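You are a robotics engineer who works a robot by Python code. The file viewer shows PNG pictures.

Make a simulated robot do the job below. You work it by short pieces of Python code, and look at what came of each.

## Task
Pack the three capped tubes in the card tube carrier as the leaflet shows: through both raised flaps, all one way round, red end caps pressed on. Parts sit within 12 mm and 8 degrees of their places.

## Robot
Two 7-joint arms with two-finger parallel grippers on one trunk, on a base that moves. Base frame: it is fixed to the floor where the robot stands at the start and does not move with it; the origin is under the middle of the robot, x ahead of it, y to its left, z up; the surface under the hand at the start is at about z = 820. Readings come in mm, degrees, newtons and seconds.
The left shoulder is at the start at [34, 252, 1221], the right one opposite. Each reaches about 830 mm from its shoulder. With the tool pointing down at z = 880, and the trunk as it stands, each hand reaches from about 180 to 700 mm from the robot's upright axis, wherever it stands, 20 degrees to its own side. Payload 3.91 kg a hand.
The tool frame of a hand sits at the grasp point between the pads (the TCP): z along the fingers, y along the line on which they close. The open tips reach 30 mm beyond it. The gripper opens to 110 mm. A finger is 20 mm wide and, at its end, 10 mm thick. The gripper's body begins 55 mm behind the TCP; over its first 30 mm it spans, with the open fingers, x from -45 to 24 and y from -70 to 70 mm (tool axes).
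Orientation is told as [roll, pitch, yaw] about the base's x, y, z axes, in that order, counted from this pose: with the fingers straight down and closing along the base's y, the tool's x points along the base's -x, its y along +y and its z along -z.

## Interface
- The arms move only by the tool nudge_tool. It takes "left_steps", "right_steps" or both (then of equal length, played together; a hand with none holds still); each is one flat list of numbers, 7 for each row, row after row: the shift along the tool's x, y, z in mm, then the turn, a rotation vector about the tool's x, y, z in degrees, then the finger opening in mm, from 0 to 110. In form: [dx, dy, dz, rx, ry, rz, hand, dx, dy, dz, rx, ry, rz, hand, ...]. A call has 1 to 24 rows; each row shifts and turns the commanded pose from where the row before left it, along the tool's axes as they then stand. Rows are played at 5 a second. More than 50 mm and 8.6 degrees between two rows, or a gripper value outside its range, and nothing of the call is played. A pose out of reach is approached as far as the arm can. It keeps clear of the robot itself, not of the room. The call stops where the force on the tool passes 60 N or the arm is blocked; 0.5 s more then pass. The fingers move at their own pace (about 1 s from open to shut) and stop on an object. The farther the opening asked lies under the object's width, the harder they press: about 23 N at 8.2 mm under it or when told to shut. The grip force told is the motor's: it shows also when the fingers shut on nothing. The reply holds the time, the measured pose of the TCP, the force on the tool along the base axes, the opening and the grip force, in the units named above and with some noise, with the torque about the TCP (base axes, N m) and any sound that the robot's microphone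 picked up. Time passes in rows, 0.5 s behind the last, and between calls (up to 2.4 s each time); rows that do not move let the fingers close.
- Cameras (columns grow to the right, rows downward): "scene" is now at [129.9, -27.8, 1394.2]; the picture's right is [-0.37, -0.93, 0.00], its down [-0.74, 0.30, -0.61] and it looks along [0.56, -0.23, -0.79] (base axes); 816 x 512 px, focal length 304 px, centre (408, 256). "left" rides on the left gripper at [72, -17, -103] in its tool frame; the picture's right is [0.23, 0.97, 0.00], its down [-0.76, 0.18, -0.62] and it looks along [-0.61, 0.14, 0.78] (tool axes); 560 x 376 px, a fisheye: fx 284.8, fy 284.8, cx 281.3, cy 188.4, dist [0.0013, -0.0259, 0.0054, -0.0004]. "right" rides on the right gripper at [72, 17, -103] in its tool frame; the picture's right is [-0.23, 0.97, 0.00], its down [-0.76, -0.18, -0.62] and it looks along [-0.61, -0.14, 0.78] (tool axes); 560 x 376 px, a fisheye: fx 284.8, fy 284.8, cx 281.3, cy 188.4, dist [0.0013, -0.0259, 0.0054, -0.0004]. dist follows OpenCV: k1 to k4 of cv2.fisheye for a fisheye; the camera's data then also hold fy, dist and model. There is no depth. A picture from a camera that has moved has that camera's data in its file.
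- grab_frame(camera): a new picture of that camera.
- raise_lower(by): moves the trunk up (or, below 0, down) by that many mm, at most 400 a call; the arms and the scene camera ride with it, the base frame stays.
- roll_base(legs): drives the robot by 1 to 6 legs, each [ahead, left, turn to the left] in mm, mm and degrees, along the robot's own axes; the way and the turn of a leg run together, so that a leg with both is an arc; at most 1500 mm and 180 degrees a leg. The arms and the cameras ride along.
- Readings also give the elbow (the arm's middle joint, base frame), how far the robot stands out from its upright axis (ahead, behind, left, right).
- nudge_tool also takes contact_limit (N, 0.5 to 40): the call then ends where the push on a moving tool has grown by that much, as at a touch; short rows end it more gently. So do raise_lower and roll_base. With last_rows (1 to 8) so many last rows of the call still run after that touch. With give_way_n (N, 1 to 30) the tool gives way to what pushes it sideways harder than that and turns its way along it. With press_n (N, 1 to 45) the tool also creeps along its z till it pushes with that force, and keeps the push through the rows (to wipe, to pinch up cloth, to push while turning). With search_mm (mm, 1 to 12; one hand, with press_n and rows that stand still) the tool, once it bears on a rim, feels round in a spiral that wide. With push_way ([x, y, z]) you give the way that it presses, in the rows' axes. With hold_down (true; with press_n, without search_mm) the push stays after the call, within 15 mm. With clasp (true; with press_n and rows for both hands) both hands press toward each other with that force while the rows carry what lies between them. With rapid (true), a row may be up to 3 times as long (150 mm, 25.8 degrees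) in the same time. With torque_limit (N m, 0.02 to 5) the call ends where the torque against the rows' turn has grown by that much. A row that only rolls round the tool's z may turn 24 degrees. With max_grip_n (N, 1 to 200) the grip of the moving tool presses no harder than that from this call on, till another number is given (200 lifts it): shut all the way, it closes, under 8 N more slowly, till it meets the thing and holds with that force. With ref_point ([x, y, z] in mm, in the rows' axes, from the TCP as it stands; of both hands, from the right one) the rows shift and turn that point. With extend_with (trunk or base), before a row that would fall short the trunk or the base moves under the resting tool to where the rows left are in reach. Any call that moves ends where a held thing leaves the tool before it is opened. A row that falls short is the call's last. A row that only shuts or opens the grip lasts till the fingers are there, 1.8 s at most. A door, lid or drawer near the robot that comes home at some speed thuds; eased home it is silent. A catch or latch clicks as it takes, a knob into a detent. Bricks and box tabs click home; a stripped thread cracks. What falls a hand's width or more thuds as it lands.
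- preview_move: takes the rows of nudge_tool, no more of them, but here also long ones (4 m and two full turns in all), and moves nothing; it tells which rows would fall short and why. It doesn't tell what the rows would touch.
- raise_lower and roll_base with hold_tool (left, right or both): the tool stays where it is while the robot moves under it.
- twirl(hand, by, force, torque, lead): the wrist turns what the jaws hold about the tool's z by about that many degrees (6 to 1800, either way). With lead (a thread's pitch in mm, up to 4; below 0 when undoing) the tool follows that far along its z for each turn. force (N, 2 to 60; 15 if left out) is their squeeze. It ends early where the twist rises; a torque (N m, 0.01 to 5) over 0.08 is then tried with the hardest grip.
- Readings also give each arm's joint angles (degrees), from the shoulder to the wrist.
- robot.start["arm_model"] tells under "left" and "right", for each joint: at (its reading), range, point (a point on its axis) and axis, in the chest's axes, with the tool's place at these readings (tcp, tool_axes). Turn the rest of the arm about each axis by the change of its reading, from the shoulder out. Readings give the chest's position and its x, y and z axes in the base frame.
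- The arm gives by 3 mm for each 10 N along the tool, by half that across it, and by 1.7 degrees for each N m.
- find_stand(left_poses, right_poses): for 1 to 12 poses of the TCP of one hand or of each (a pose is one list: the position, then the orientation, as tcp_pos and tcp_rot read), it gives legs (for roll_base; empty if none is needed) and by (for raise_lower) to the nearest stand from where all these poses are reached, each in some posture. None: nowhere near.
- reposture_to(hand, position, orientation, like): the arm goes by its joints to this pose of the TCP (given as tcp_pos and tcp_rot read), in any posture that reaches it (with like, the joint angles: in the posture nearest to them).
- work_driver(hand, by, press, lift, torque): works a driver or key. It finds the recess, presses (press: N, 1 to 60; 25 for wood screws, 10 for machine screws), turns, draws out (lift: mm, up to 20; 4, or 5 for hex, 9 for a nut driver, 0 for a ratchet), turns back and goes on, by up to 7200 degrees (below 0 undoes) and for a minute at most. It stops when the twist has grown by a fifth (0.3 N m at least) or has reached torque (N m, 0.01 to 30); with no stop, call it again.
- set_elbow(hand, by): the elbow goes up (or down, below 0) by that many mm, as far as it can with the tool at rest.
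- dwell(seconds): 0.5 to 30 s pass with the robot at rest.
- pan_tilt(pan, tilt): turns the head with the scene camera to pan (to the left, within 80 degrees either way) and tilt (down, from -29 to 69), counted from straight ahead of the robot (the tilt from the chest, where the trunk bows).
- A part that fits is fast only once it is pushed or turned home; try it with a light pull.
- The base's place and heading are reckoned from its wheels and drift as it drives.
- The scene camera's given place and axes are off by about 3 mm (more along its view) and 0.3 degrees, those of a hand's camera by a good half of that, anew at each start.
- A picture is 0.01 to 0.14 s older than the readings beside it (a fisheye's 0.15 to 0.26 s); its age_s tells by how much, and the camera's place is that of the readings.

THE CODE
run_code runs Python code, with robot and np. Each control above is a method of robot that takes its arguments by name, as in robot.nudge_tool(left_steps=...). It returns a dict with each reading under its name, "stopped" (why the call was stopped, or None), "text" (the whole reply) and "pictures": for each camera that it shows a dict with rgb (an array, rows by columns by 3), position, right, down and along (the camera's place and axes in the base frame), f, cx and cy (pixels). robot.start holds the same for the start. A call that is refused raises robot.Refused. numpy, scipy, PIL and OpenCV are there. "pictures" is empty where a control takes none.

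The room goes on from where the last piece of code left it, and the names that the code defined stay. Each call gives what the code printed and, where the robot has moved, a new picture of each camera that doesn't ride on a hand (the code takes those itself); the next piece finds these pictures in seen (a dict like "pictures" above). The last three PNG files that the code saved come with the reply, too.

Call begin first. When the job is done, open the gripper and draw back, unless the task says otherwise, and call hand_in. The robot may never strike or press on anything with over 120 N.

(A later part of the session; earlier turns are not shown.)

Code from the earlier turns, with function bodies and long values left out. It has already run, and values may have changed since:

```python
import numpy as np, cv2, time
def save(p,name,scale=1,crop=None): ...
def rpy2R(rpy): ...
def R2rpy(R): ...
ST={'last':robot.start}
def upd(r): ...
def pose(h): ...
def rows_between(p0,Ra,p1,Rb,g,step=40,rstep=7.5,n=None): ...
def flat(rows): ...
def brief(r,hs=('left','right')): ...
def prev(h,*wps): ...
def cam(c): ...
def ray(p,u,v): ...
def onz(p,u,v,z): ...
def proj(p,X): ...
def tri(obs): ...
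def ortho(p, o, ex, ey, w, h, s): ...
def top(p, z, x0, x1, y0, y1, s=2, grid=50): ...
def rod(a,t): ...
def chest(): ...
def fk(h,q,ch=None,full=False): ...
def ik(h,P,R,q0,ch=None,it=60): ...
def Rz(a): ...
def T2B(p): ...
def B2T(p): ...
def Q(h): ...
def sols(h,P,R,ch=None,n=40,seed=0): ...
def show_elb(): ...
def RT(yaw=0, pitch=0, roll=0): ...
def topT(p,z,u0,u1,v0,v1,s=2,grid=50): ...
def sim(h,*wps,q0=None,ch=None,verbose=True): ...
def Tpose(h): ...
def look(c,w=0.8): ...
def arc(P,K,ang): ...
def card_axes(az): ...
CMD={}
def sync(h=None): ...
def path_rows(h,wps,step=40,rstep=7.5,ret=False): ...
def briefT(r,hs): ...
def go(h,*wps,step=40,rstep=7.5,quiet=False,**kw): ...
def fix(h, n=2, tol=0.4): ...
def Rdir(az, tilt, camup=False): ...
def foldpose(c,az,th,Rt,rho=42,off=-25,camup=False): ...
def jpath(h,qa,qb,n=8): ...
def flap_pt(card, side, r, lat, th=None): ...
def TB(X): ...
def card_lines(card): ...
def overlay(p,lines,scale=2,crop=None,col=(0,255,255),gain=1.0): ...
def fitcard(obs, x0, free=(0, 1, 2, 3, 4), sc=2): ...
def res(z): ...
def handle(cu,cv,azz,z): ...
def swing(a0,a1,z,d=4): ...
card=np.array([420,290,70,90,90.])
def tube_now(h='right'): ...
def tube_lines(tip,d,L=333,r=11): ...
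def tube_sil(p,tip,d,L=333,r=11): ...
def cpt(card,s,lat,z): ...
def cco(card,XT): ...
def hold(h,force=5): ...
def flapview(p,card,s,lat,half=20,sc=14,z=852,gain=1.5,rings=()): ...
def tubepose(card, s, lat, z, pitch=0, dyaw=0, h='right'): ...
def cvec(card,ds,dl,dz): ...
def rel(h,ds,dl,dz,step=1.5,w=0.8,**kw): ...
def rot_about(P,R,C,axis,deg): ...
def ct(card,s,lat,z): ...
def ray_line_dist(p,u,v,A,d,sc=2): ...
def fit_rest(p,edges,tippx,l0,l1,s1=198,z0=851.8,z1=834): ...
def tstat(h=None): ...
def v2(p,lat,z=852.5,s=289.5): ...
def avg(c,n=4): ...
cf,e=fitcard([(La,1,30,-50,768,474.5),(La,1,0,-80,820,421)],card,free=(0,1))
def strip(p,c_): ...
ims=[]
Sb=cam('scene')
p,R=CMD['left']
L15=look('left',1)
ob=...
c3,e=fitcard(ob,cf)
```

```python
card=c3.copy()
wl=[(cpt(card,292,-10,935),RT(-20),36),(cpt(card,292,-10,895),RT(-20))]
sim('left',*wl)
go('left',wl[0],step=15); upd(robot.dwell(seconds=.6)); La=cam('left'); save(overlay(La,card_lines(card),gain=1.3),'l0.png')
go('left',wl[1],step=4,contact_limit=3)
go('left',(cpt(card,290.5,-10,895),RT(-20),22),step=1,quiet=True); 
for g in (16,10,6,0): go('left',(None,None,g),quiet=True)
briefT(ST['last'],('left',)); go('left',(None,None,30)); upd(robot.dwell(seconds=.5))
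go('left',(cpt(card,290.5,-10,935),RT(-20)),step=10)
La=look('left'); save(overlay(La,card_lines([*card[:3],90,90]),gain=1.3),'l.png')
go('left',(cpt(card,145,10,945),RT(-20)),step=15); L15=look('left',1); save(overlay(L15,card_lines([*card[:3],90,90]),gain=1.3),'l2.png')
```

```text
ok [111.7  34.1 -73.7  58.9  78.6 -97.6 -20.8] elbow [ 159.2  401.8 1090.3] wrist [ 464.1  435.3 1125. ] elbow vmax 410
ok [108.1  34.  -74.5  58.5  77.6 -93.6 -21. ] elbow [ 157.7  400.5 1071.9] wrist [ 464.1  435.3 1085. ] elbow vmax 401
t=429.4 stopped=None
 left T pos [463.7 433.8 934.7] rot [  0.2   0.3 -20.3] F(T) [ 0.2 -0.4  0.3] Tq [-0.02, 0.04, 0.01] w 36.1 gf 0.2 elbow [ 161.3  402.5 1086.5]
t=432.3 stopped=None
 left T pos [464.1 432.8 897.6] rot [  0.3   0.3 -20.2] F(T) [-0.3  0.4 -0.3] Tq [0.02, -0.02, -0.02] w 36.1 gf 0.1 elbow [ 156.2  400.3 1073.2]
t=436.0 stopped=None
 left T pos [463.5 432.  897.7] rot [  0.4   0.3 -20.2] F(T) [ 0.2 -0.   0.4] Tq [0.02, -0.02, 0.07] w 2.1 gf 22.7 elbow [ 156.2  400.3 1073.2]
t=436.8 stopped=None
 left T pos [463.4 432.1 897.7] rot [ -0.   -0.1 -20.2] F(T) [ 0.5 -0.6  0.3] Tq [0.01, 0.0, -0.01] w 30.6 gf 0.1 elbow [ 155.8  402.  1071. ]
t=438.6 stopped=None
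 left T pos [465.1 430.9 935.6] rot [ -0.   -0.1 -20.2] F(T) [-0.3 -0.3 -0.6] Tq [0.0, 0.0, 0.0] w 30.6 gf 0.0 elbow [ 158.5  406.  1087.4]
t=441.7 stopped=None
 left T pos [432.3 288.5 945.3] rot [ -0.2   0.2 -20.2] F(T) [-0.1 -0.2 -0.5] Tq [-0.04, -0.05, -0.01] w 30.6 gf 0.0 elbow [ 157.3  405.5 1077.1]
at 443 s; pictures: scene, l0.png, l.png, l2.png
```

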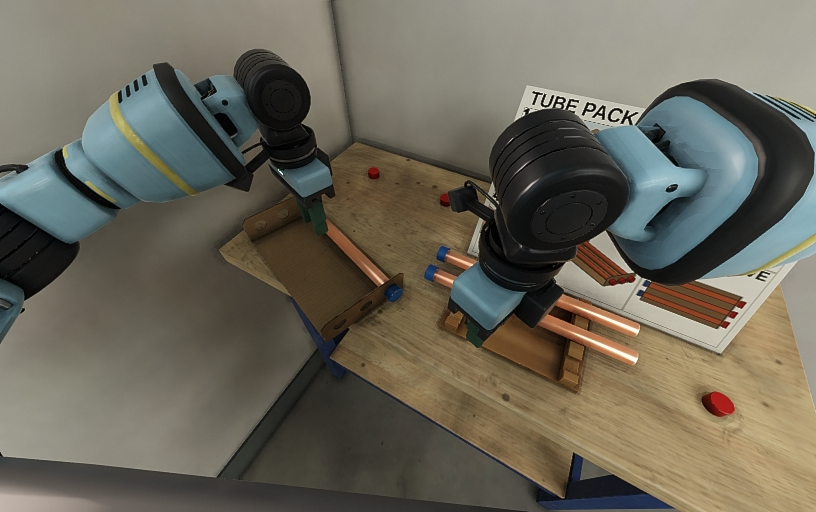

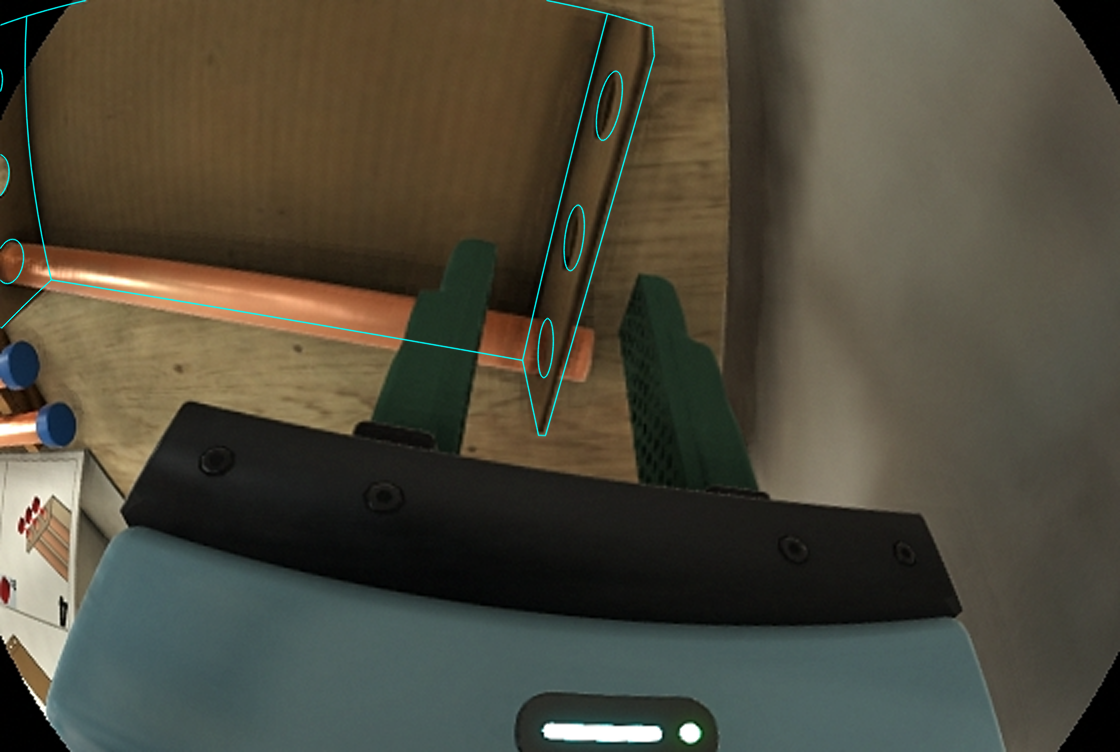

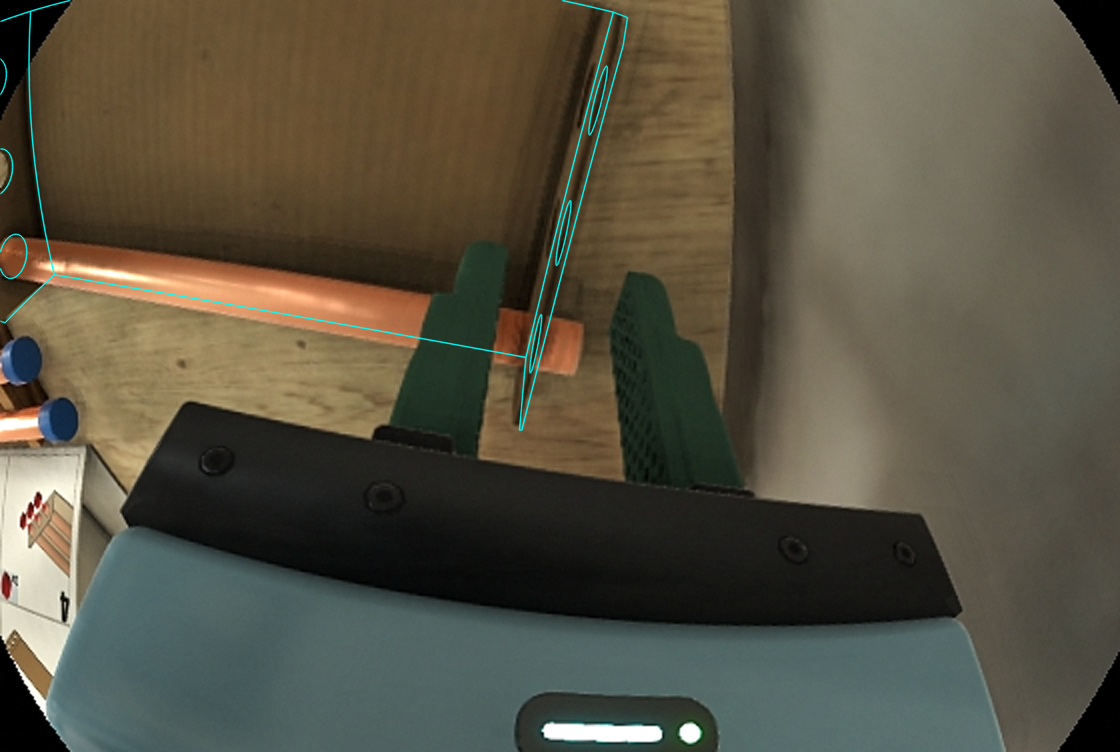

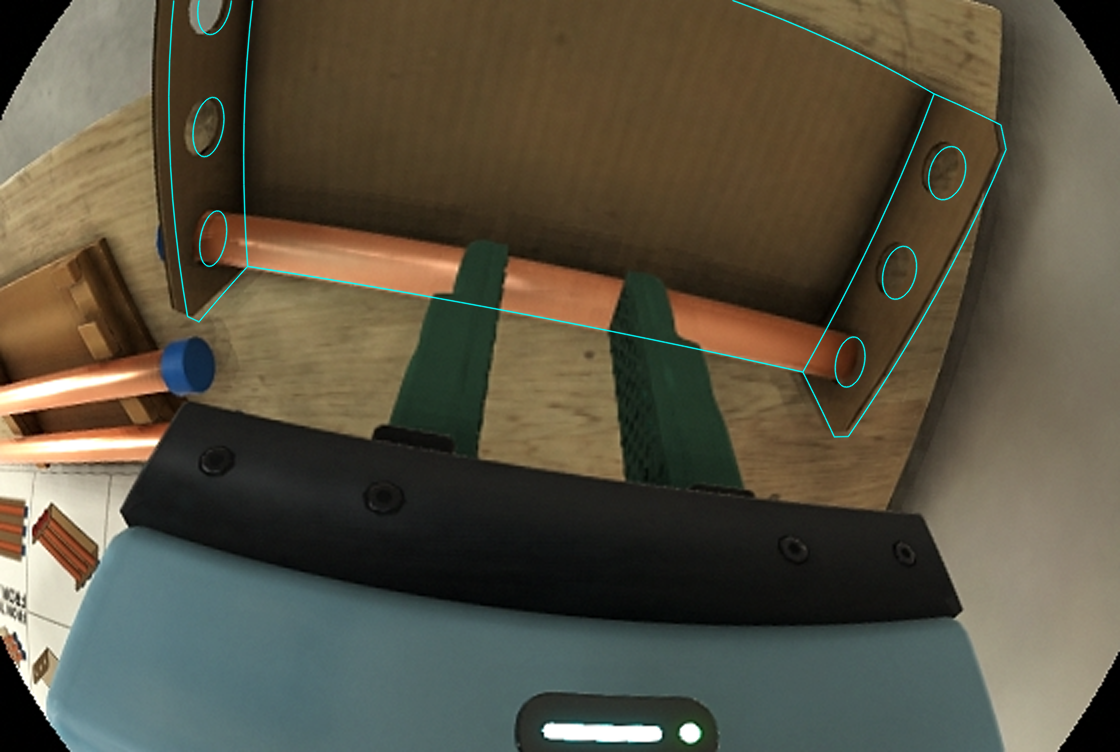

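```python
def pick_tube(u):
    go('right',(T2B([400,-30,970]),RT(170),34),(T2B([u,-16,950]),RT(90.4)),(T2B([u,-16,900]),RT(90.4)),step=20,rstep=7,quiet=True); upd(robot.dwell(seconds=1)); sync('right')
    Rk=cam('right'); return Rk
ob=[(L15,-1,30,0,202,127),(L15,-1,58,72,171,307),(L15,-1,0,80,243,266),(L15,1,30,-50,941,168),(L15,1,30,0,894,269),(L15,1,0,-80,932,93),(L15,1,58,-72,1000,150)]
card,e=fitcard(ob,card); print(card,e)
Rk=pick_tube(485); briefT(ST['last'],('right',)); save(topT(Rk,850,420,560,-120,60,6,20),'t.png')
```

```text
[422.9 292.8  69.8  83.3  91.9] [-1.5 -1.4  0.3  2.   0.5 -0.9  0.6  1.5  0.1  1.1 -0.2 -0.   0.2 -1.8]
t=450.1 stopped=None
 right T pos [483.3 -18.4 899.9] rot [-0.7  0.  90.1] F(T) [0.2 0.8 0.6] Tq [0.01, 0.01, 0.0] w 33.7 gf 0.1 elbow [ 499.5 -323.1 1113.6]
at 450 s; pictures: scene, t.png
```

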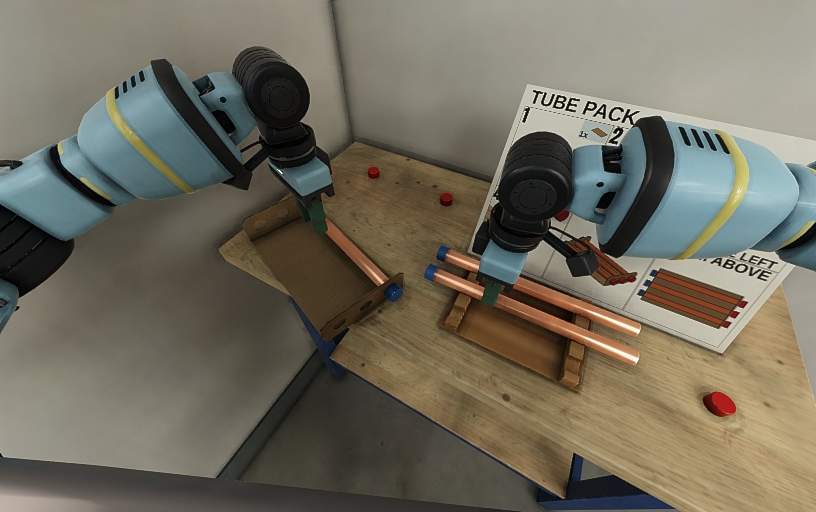

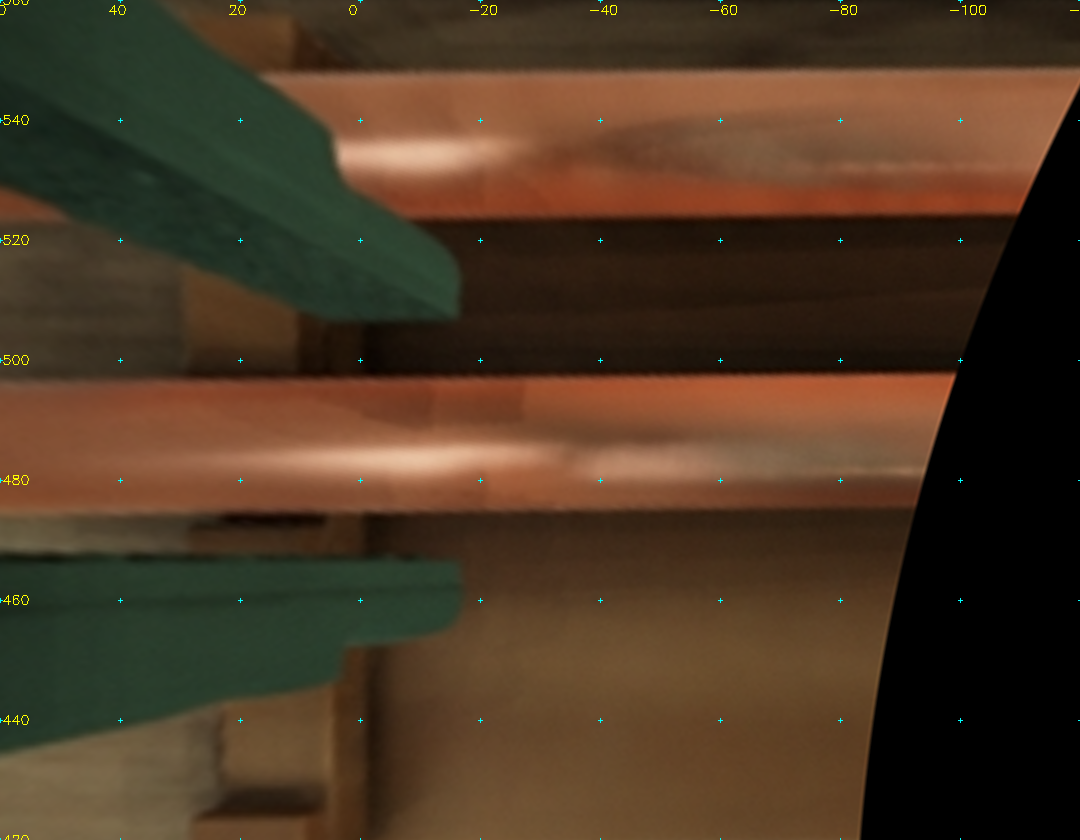

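```python
def grasp_tube(u):
    go('right',(T2B([u,-16,890]),RT(90.4)),step=4,quiet=True)
    go('right',(T2B([u,-16,866]),RT(90.4)),step=3,contact_limit=4); upd(robot.dwell(seconds=.6))
    go('right',(None,None,0),quiet=True); r=upd(robot.dwell(seconds=1)); briefT(r,('right',))
    P,R=CMD['right']
    T={'tip':np.array([220.,0,16.]),'d':np.array([1.,0,0])}
    go('right',(T2B([u,-16,900]),RT(90.4)),step=5,contact_limit=6); r=upd(robot.dwell(seconds=1)); briefT(r,('right',))
    return T
def swing_tube(lat):
    E=np.array(ct(card,-250,lat,950))
    go('right',(T2B([435,-16,950]),RT(90)),(T2B([350,-40,950]),RT(170)),(T2B(E),RT(card[2]+180)),step=15,rstep=5)
    go('right',tubepose(card,-30,lat,862),step=10); upd(robot.dwell(seconds=1)); tstat('right')
TUBE=grasp_tube(485.5); HAND='right'; save(cam('right'),'r.png',2)
swing_tube(0)
L16=cam('left'); save(overlay(L16,card_lines(card)+tube_sil(L16,*tube_now()),gain=1.3),'l.png')
```

```text
t=453.0 stopped=None
 right T pos [485.3 -16.6 865.2] rot [ 0.4  0.  90.5] F(T) [-0.2  0.7  1.2] Tq [0.0, -0.03, 0.0] w 33.7 gf 0.0 elbow [ 502.  -321.9 1094.6]
t=455.2 stopped=None
 right T pos [485.4 -16.5 865.7] rot [ 0.4  0.  90.5] F(T) [-0.3 -0.   0.2] Tq [0.05, -0.04, -0.01] w 20.9 gf 23.5 elbow [ 502.  -321.9 1094.6]
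t=457.0 stopped=None
 right T pos [485.8 -16.7 901.2] rot [ 0.4 -0.1 90.5] F(T) [-0.1 -0.3 -2.4] Tq [0.11, -0.01, -0.03] w 20.9 gf 22.7 elbow [ 497.4 -326.7 1108.5]
t=458.0 stopped=None
 right T pos [485.8 -16.5 900.8] rot [ 0.2 -0.  90.4] F(T) [-0.  -0.4 -2.4] Tq [0.05, -0.01, -0.03] w 20.9 gf 22.9 elbow [ 497.4 -326.7 1108.5]
t=466.4 stopped=None
 right T pos [287.  -79.3 951.4] rot [  -0.2   -0.4 -110. ] F(T) [-0.  -0.7 -2.2] Tq [-0.01, 0.02, 0.01] w 20.9 gf 22.7 elbow [ 499.9 -300.7 1122.6]
t=468.2 stopped=None
 right T pos [286.6 -77.8 878.7] rot [  -0.3   -0.3 -110.2] F(T) [ 0.5  0.4 -2.1] Tq [-0.03, 0.06, 0.04] w 20.9 gf 22.7 elbow [ 498.3 -305.3 1078.9]
tip [-29.6  -0.2 861.8] at flap1 [ -0.2 861.7] F s,l,z [ 0.1 -0.5 -1.8] Tq n -0.07 z 0.00 chest [1.7, -113.3, 1124.7]
at 469 s; pictures: scene, r.png, l.png
```

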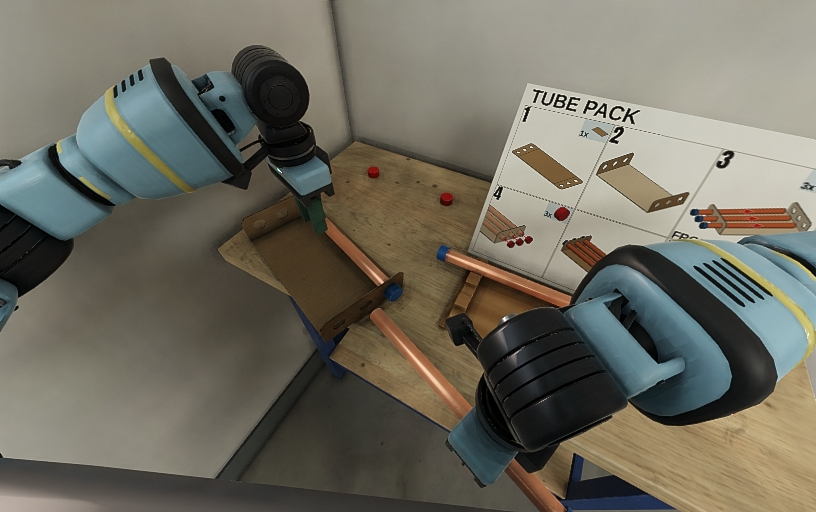

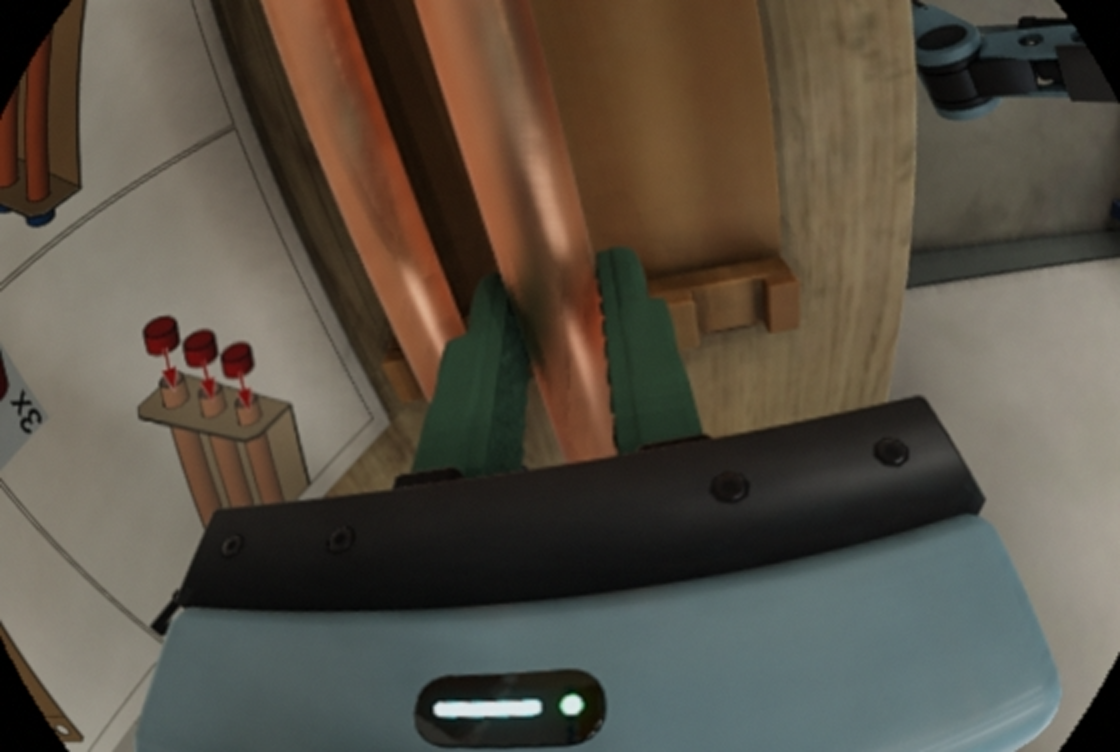

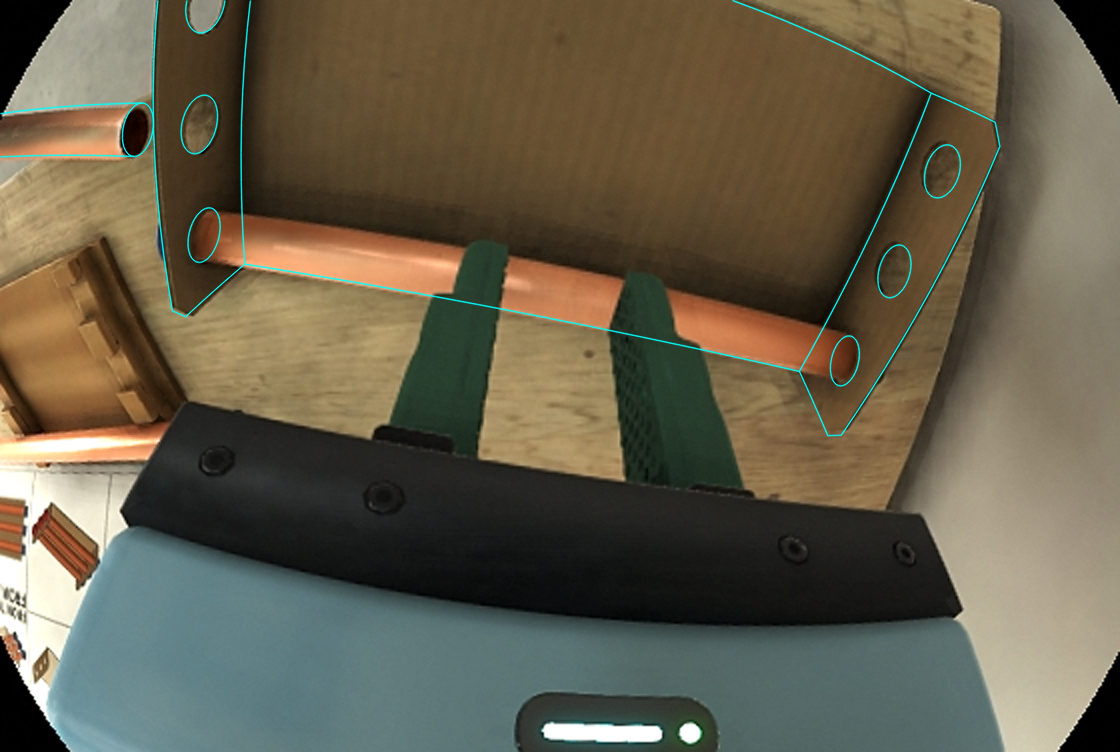

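```python
RA=Rdir(card[2]-180,55)
wl=[(cpt(card,115,-5,945),RT(-65,-10),66),(cpt(card,87,-17,930),RA),(cpt(card,87,-17,865),RA)]
sim('left',*wl)
go('left',*wl[:2],step=15,rstep=6); upd(robot.dwell(seconds=.6))
go('left',wl[2],step=5,contact_limit=3); upd(robot.dwell(seconds=.6))
go('left',(cpt(card,87,-17,849),RA),step=1.5,contact_limit=2.5); hold('left',5)
go('right',tubepose(card,-12,0,851.5),step=2,contact_limit=3); r=upd(robot.dwell(seconds=1)); tstat()
L13=avg('left'); save(overlay(L13,card_lines(card)+tube_sil(L13,*tube_now()),gain=1.3),'l.png'); save(flapview(L13,card,-3.5,0),'f.png')
```

```text
ok [105.5  41.4 -69.   98.9  87.6 -95.2 -33.3] elbow [ 120.9  423.6 1064.6] wrist [ 393.7  295.8 1132.1] elbow vmax 424
ok [  98.4   38.4  -63.6   85.7  108.7 -100.9  -85. ] elbow [ 127.6  411.9 1031.6] wrist [ 424.3  346.1 1085.6] elbow vmax 425
ok [ 93.   37.8 -65.9  83.4 104.3 -96.1 -90.3] elbow [ 121.9  405.9 1005.1] wrist [ 424.3  346.1 1020.6] elbow vmax 409
t=473.1 stopped=None
 left T pos [386.8 242.5 931.6] rot [  -0.2  -34.9 -110.2] F(T) [ 0.1 -0.9 -0.6] Tq [0.03, 0.02, -0.01] w 66.6 gf 0.1 elbow [ 129.7  410.9 1033.4]
t=476.6 stopped=None
 left T pos [385.1 242.3 866.4] rot [  -0.3  -34.9 -110. ] F(T) [-0.3 -1.  -0.7] Tq [0.01, 0.05, -0.03] w 66.6 gf 0.0 elbow [ 119.9  408.2 1006.3]
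t=480.0 stopped=stopped in row 11 (left hand): the force on the tool changed by as much as was asked; the commanded pose now lies on the row's line, as far along as the tool got
 left T pos [386.3 242.7 852.3] rot [  -0.3  -34.7 -110.1] F(T) [ 0.3  0.5 -0.6] Tq [-0.01, 0.0, 0.01] w 66.6 gf 0.0 elbow [123.3 400.8 999.5]
t=481.9 stopped=None
 left T pos [386.4 242.7 852. ] rot [  -0.1  -35.  -110. ] F(T) [-1.9  0.7  4.2] Tq [-0.02, 0.08, -0.02] w 66.1 gf 0.0 elbow [123.3 400.8 999.5]
t=484.4 stopped=None
 right T pos [293.4 -62.3 868.1] rot [  -0.3   -0.4 -110.2] F(T) [-0.3 -1.  -2.3] Tq [-0.03, 0.04, -0.01] w 20.9 gf 23.0 elbow [ 494.6 -293.3 1071.8]
tip [-12.9   0.9 851.2] at flap1 [  0.9 851.2] F s,l,z [ 0.6 -0.1 -2.4] Tq n -0.06 z -0.01 chest [0.7, -112.5, 1126.0]
at 485 s; pictures: scene, l.png, f.png
```

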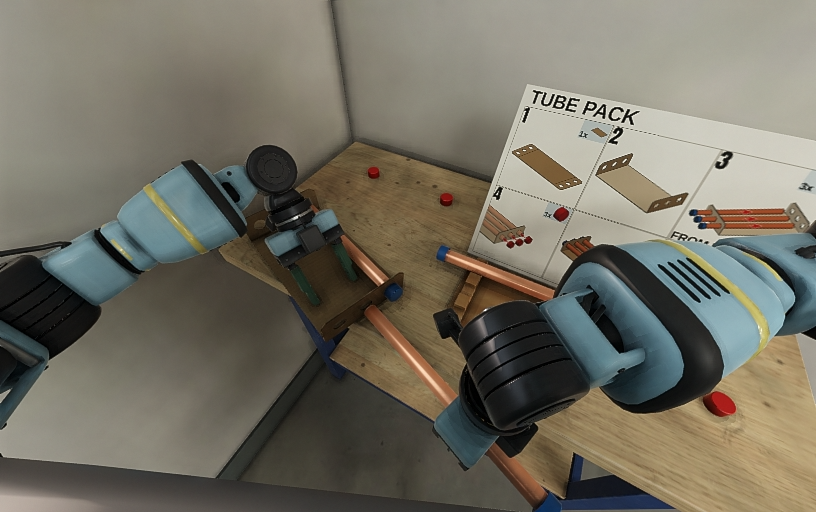

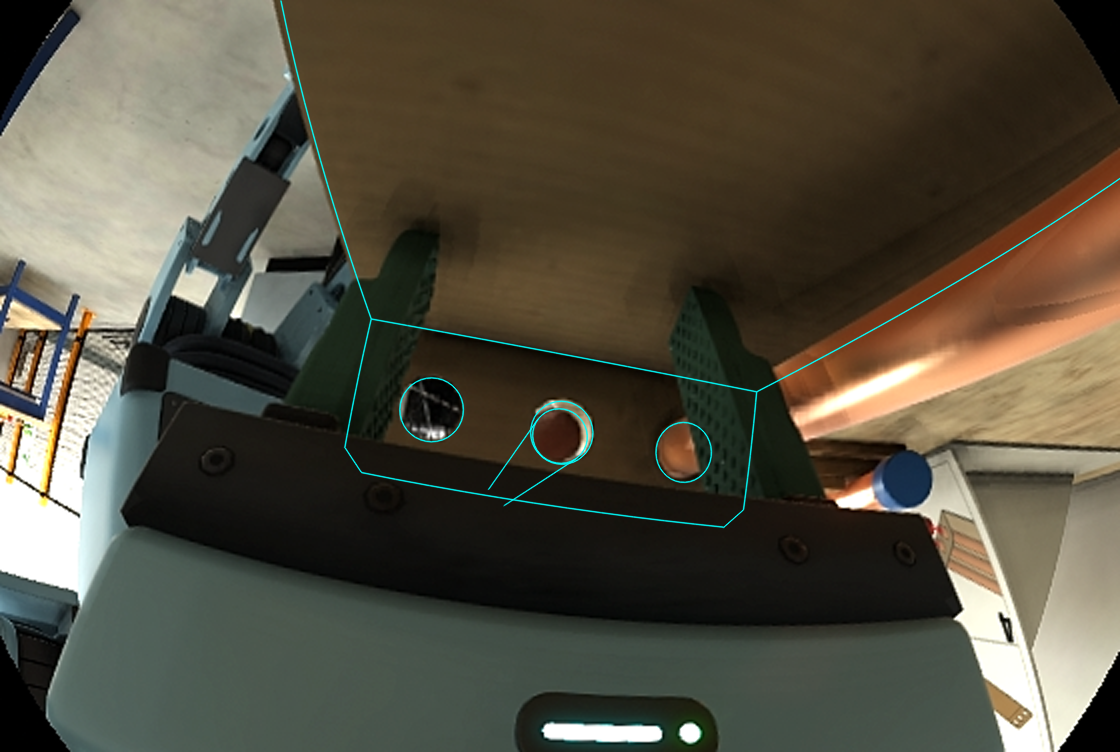

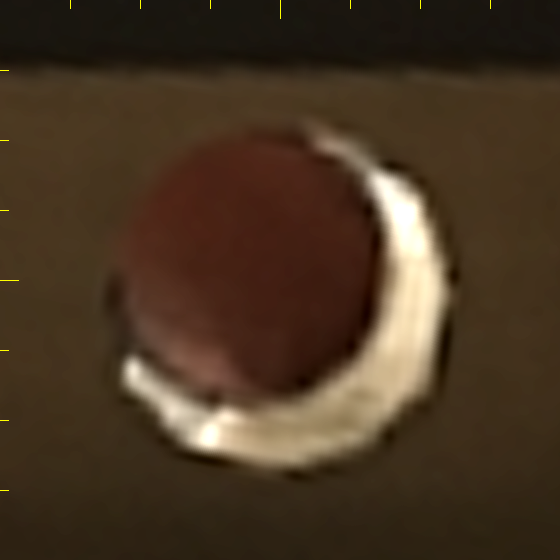

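```python
rel('right',5,1.4,-0.5,step=1); tstat()
L13=avg('left'); save(flapview(L13,card,-3.5,0,z=851,rings=[(0,0,12.2,(0,255,255))]),'f.png')
```

```text
tip [ -7.    2.5 851. ] at flap1 [  2.5 851. ] F s,l,z [-0.8 -0.6 -0.9] Tq n -0.06 z -0.02 chest [0.7, -112.5, 1126.0]
at 488 s; pictures: scene, f.png
```

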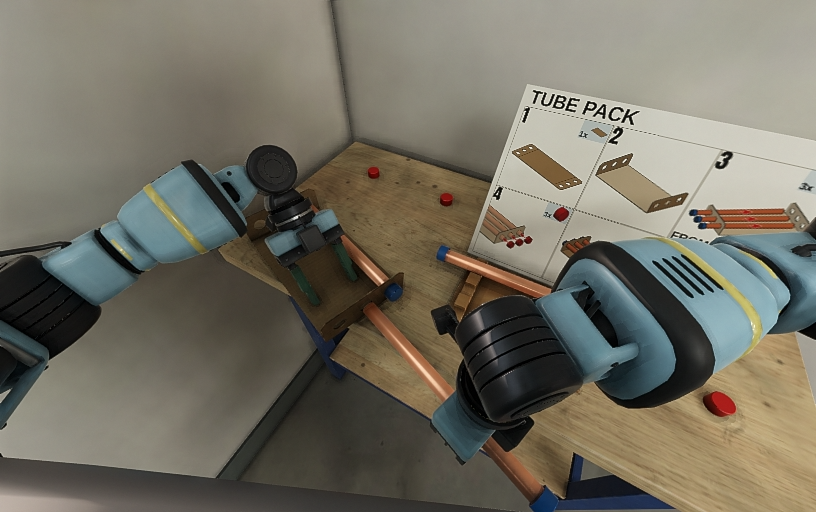

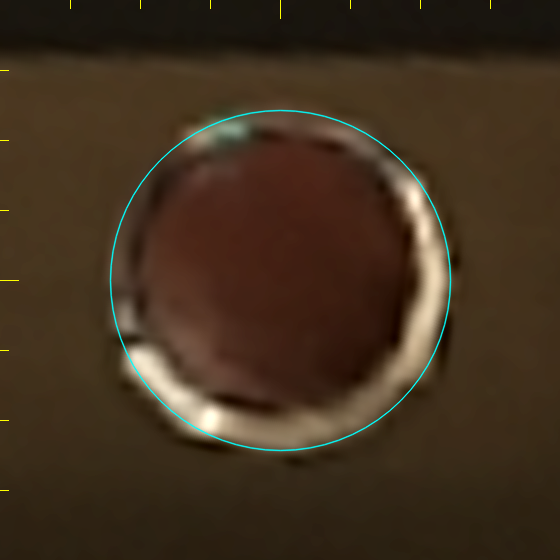

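```python
ims=[]
for k in (4,4,6):
    rel('right',k,0,0,step=0.7); tstat(); ims.append(flapview(avg('left',2),card,-3.5,0,z=851,rings=[(0,0,12.2,(0,255,255))]))
save(np.hstack(ims),'f.png')
```

```text
tip [ -4.8   3.2 850.2] at flap1 [  3.2 850.2] F s,l,z [ 0.1  0.1 -1.2] Tq n -0.04 z -0.01 chest [0.7, -112.5, 1126.0]
tip [  0.5   1.2 851. ] at flap1 [  1.2 851.1] F s,l,z [-0.1 -0.1 -1.5] Tq n -0.04 z 0.04 chest [0.7, -112.5, 1126.0]
tip [  7.    1.9 851.4] at flap1 [  1.9 851.5] F s,l,z [-0.1 -0.9 -1.4] Tq n -0.08 z 0.05 chest [0.7, -112.5, 1126.0]
at 495 s; pictures: scene, f.png
```

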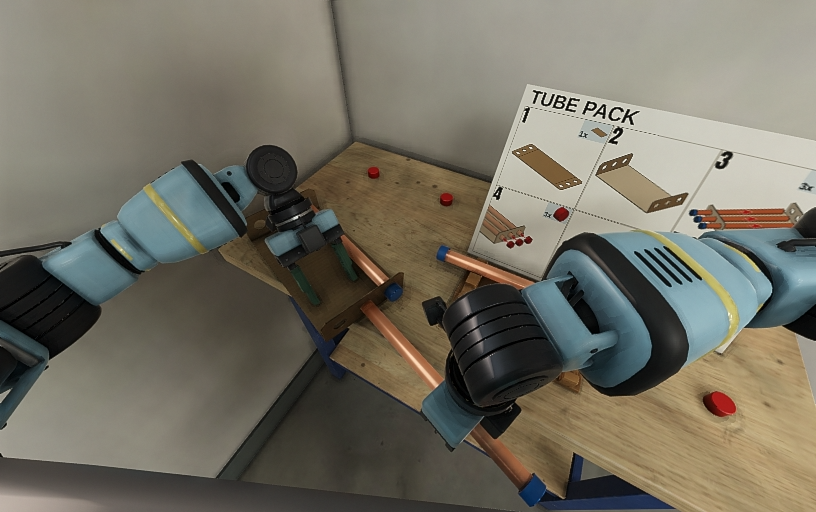

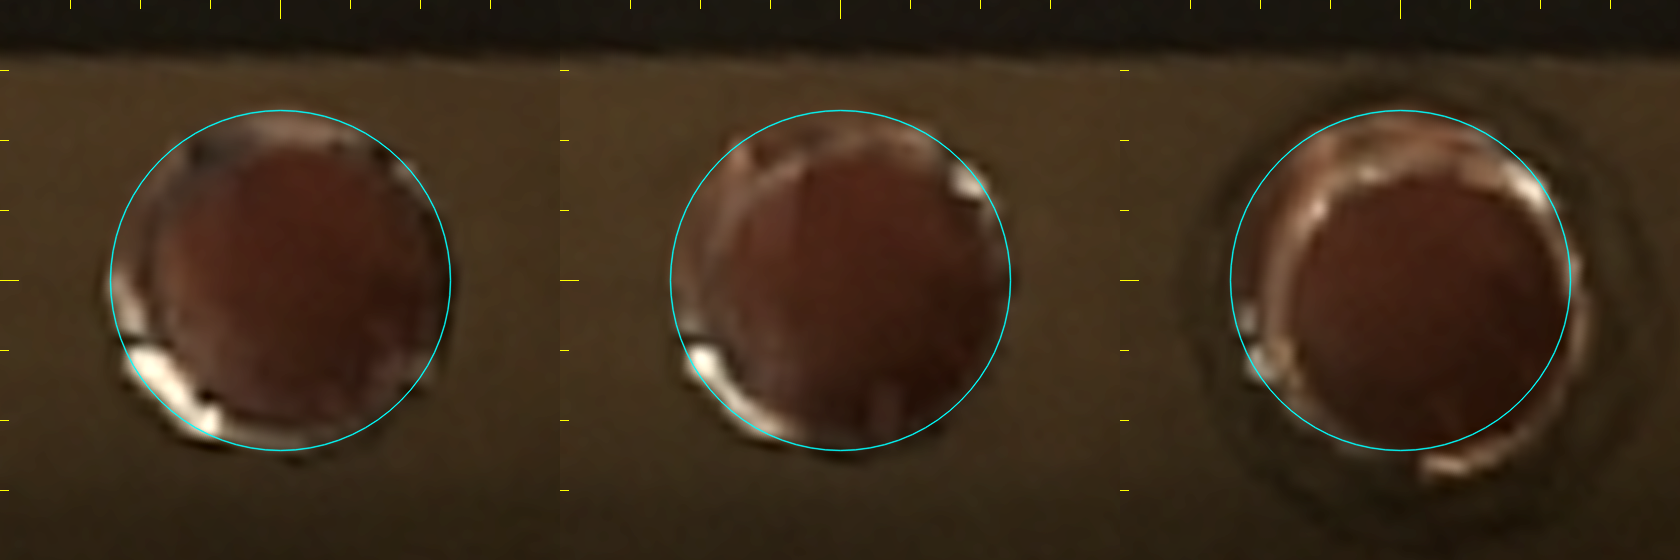

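```python
ims=[]
for i,k in enumerate((23,30,30,30,25,25,25)):
    r=rel('right',k,-0.4 if i==0 else 0,0,step=2.5,contact_limit=3); tstat()
    if i in (0,2,4,6): ims.append(overlay(cam('left'),card_lines(card),gain=1.3,scale=3,crop=(170,120,380,270)))
    if r['stopped']: break
briefT(ST['last'],('left','right'))
save(np.vstack([np.hstack(ims[:2]),np.hstack(ims[2:])]) if len(ims)==4 else np.hstack(ims),'f.png'); Rr=cam('right'); save(overlay(Rr,card_lines(card),gain=1.3),'r.png')
```

```text
tip [ 29.5   2.5 849.5] at flap1 [  2.5 849.7] F s,l,z [-0.1 -0.  -1.5] Tq n -0.06 z 0.02 chest [0.8, -112.5, 1126.0]
tip [ 60.    2.5 849.2] at flap1 [  2.6 849.6] F s,l,z [-0.3 -0.9 -0.6] Tq n -0.01 z 0.07 chest [0.7, -112.5, 1126.0]
tip [ 88.5   2.1 849.4] at flap1 [  2.  849.9] F s,l,z [-0.   0.3 -1.4] Tq n 0.00 z -0.02 chest [0.8, -112.5, 1126.0]
tip [118.9   0.5 848.9] at flap1 [  0.4 849.9] F s,l,z [ 0.1  1.  -1.4] Tq n -0.05 z -0.02 chest [0.7, -112.5, 1126.0]
tip [145.3   1.5 849.2] at flap1 [  1.4 850.4] F s,l,z [-0.8  1.3 -2.7] Tq n -0.10 z -0.01 chest [0.7, -112.5, 1126.0]
tip [169.6   1.6 848.8] at flap1 [  1.5 850.3] F s,l,z [-0.8 -0.2 -2.1] Tq n -0.04 z 0.02 chest [0.8, -112.5, 1125.6]
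tip [194.6   1.1 847.9] at flap1 [  1.  849.6] F s,l,z [-0.1 -0.1 -2.6] Tq n -0.07 z -0.01 chest [0.8, -112.5, 1125.6]
t=519.0 stopped=None
 left T pos [387.4 242.2 853. ] rot [  -0.1  -35.  -110. ] F(T) [-0.8 -0.7  4.3] Tq [-0.07, 0.02, -0.01] w 66.1 gf 0.3 elbow [123.  403.  997.9]
 right T pos [365.  132.2 865.8] rot [  -0.2   -0.5 -110.2] F(T) [-0.2 -0.1 -2.6] Tq [-0.05, 0.05, -0.01] w 20.9 gf 22.2 elbow [ 457.5 -164.  1075.6]
at 519 s; pictures: scene, f.png, r.png
```

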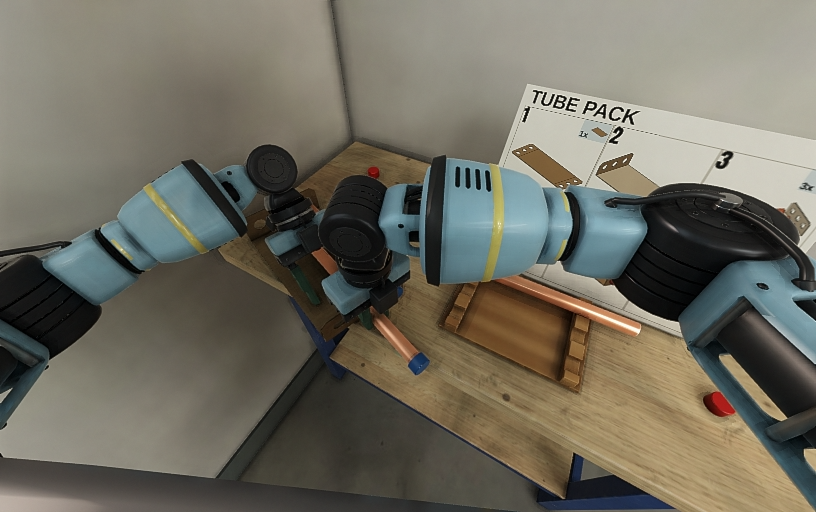

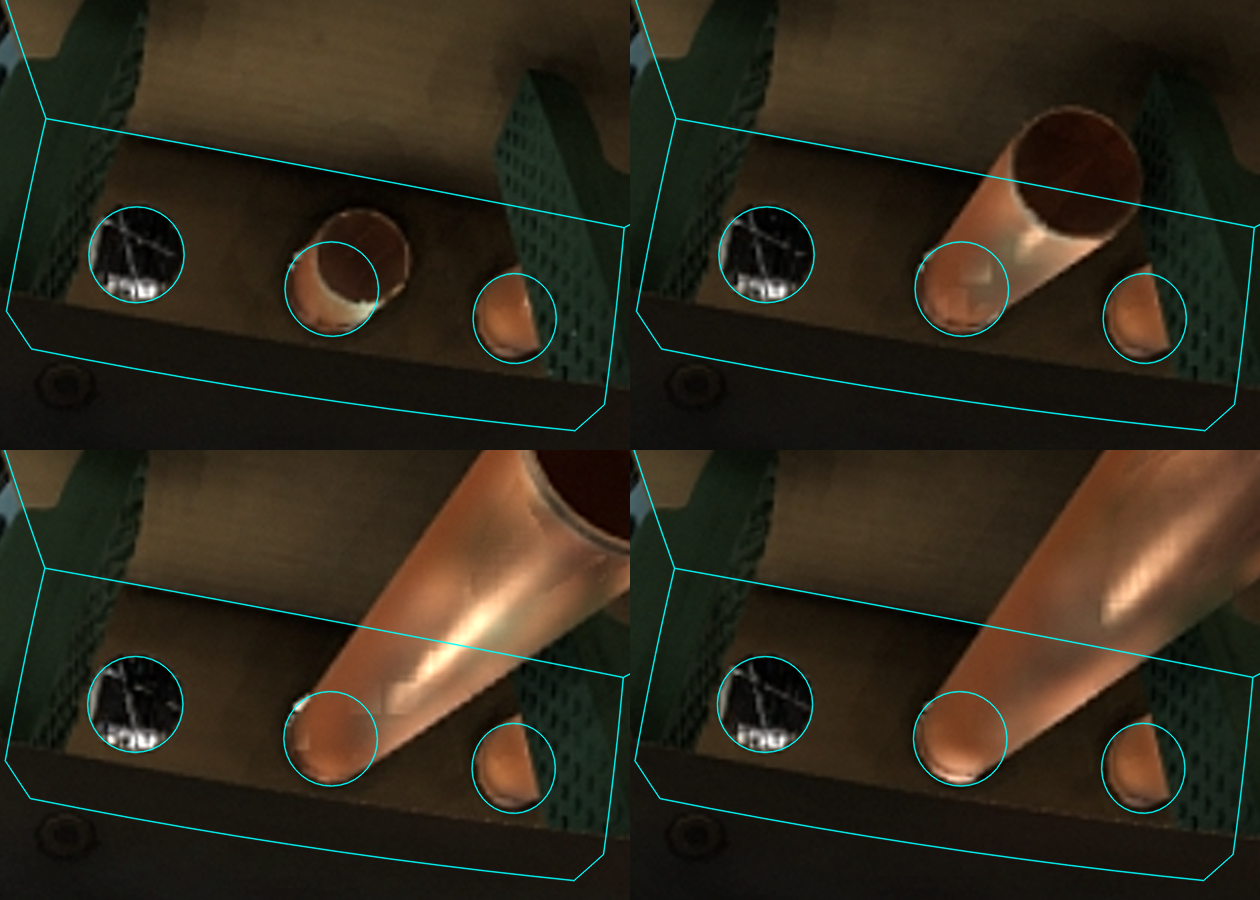

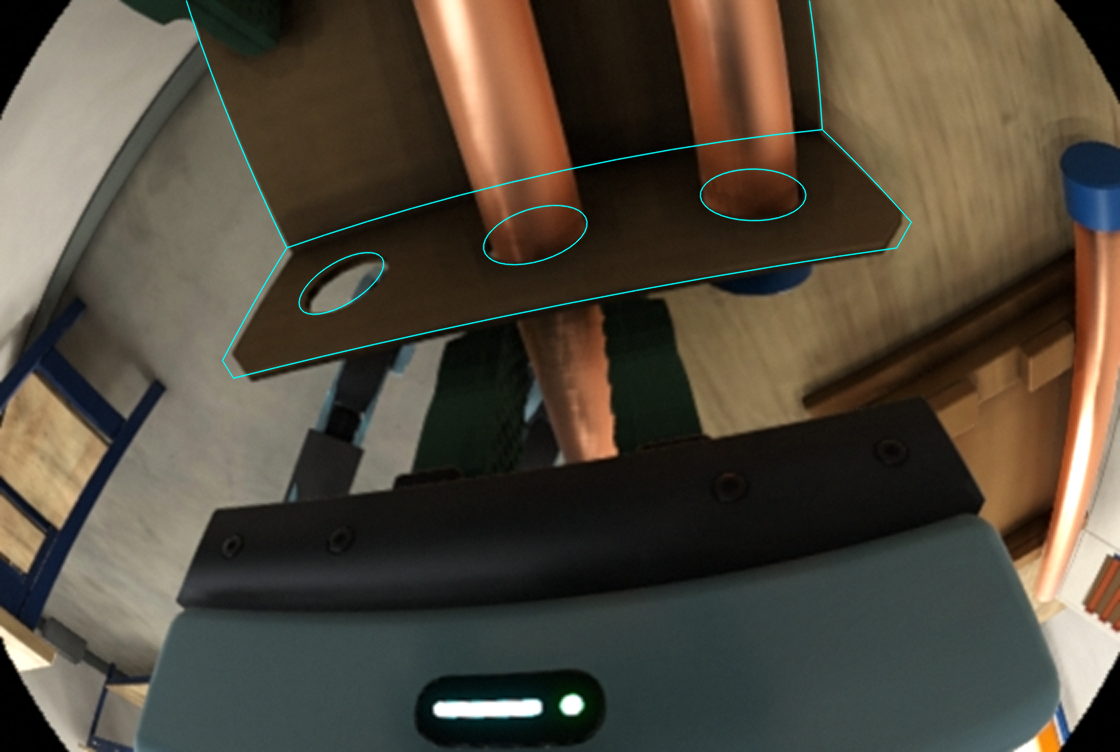

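```python
nB=cvec(card,0,1,0)
def put_down(lat,ang=-4.8):
    P,R=CMD['right']; C=cpt(card,-3,lat,850.5)
    P2,R2=rot_about(P,R,C,nB,ang); P2=P2+cvec(card,0,0,-0.6)
    go('right',(P2,R2),step=1,rstep=0.5,quiet=True); upd(robot.dwell(seconds=1)); tstat('right')
    go('right',(None,None,30),quiet=True); upd(robot.dwell(seconds=1)); tstat('right')
    go('right',(cpt(card,-38,lat,920),RT(250)),(cpt(card,-170,70,970),RT(250)),step=12,rstep=3)
put_down(1.5)
sync('left'); p,R=CMD['left']
go('left',(p+cvec(card,0,0,14),R),step=2); upd(robot.dwell(seconds=.6)); sync('left')
RB=Rdir(card[2],75)
wl=[(cpt(card,90,-17,945),RA),(cpt(card,130,0,950),RT(-60)),(cpt(card,150,0,945),RT(20,-5)),(cpt(card,150,0,925),RB)]
sim('left',*wl,(cpt(card,140,0,855),RB),(cpt(card,262,0,868),Rdir(card[2],70)))
go('left',wl[0],step=8); go('left',wl[1],wl[2],(wl[3][0],wl[3][1],32),step=15,rstep=7); upd(robot.dwell(seconds=1))
L14=cam('left'); save(overlay(L14,card_lines(card),gain=1.3),'l.png')
```

```text
tip [193.    1.7 832.4] at flap1 [  1.6 848.7] F s,l,z [ 1.1 -0.3 -0.1] Tq n 0.04 z 0.03 chest [0.9, -112.4, 1125.6]
tip [192.4   0.6 830.6] at flap1 [  0.5 848.1] F s,l,z [-0.4 -0.7 -0.6] Tq n -0.03 z 0.00 chest [0.8, -112.5, 1125.6]
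t=528.0 stopped=None
 right T pos [381.6 -28.9 969.1] rot [  -0.1   -0.3 -110. ] F(T) [ 0.  -0.3 -0.2] Tq [-0.02, 0.0, -0.03] w 30.0 gf 0.2 elbow [ 495.4 -309.3 1125. ]
t=529.8 stopped=None
 left T pos [387.1 242.8 864.9] rot [  -0.2  -34.8 -110. ] F(T) [-0.2  0.1 -0.2] Tq [-0.02, 0.0, -0.01] w 66.3 gf 0.1 elbow [ 124.8  404.6 1002.7]
ok [  98.8   37.8  -61.8   85.1  108.8 -102.9  -84.2] elbow [ 130.   411.  1035.9] wrist [ 425.4  348.9 1100.6] elbow vmax 411
ok [ 109.2   36.8  -72.9   94.2   83.3 -102.   -28.4] elbow [ 145.2  410.6 1079.7] wrist [ 417.5  278.3 1140. ] elbow vmax 419
ok [ 106.    38.5  -69.3   95.4   77.4 -100.2   49.2] elbow [ 134.3  415.7 1066.9] wrist [ 408.8  291.5 1134.3] elbow vmax 416
ok [ 103.5   35.6  -71.1   98.9   64.4 -105.3  102.4] elbow [ 146.   404.9 1052. ] wrist [ 407.5  250.8 1108.5] elbow vmax 415
ok [ 97.3  35.3 -74.7  98.6  58.8 -99.  104.3] elbow [ 139.6  399.6 1019.8] wrist [ 404.   241.4 1038.5] elbow vmax 403
ok [101.6  36.7 -75.   80.5  55.9 -91.3  86.9] elbow [ 139.   406.9 1041.4] wrist [ 440.6  341.1 1046.5] elbow vmax 407
t=532.9 stopped=None
 left T pos [388.  246.7 944.5] rot [   0.2  -35.1 -110.2] F(T) [-0.5 -0.   0.7] Tq [0.01, 0.0, 0.01] w 66.3 gf 0.1 elbow [ 131.   411.1 1032.5]
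t=539.7 stopped=None
 left T pos [423.8 297.4 924.3] rot [ -0.3 -14.7  70. ] F(T) [-1.1 -0.6 -0.5] Tq [0.0, -0.02, -0.01] w 32.2 gf 0.0 elbow [ 142.1  410.8 1059.5]
at 541 s; pictures: scene, l.png
```

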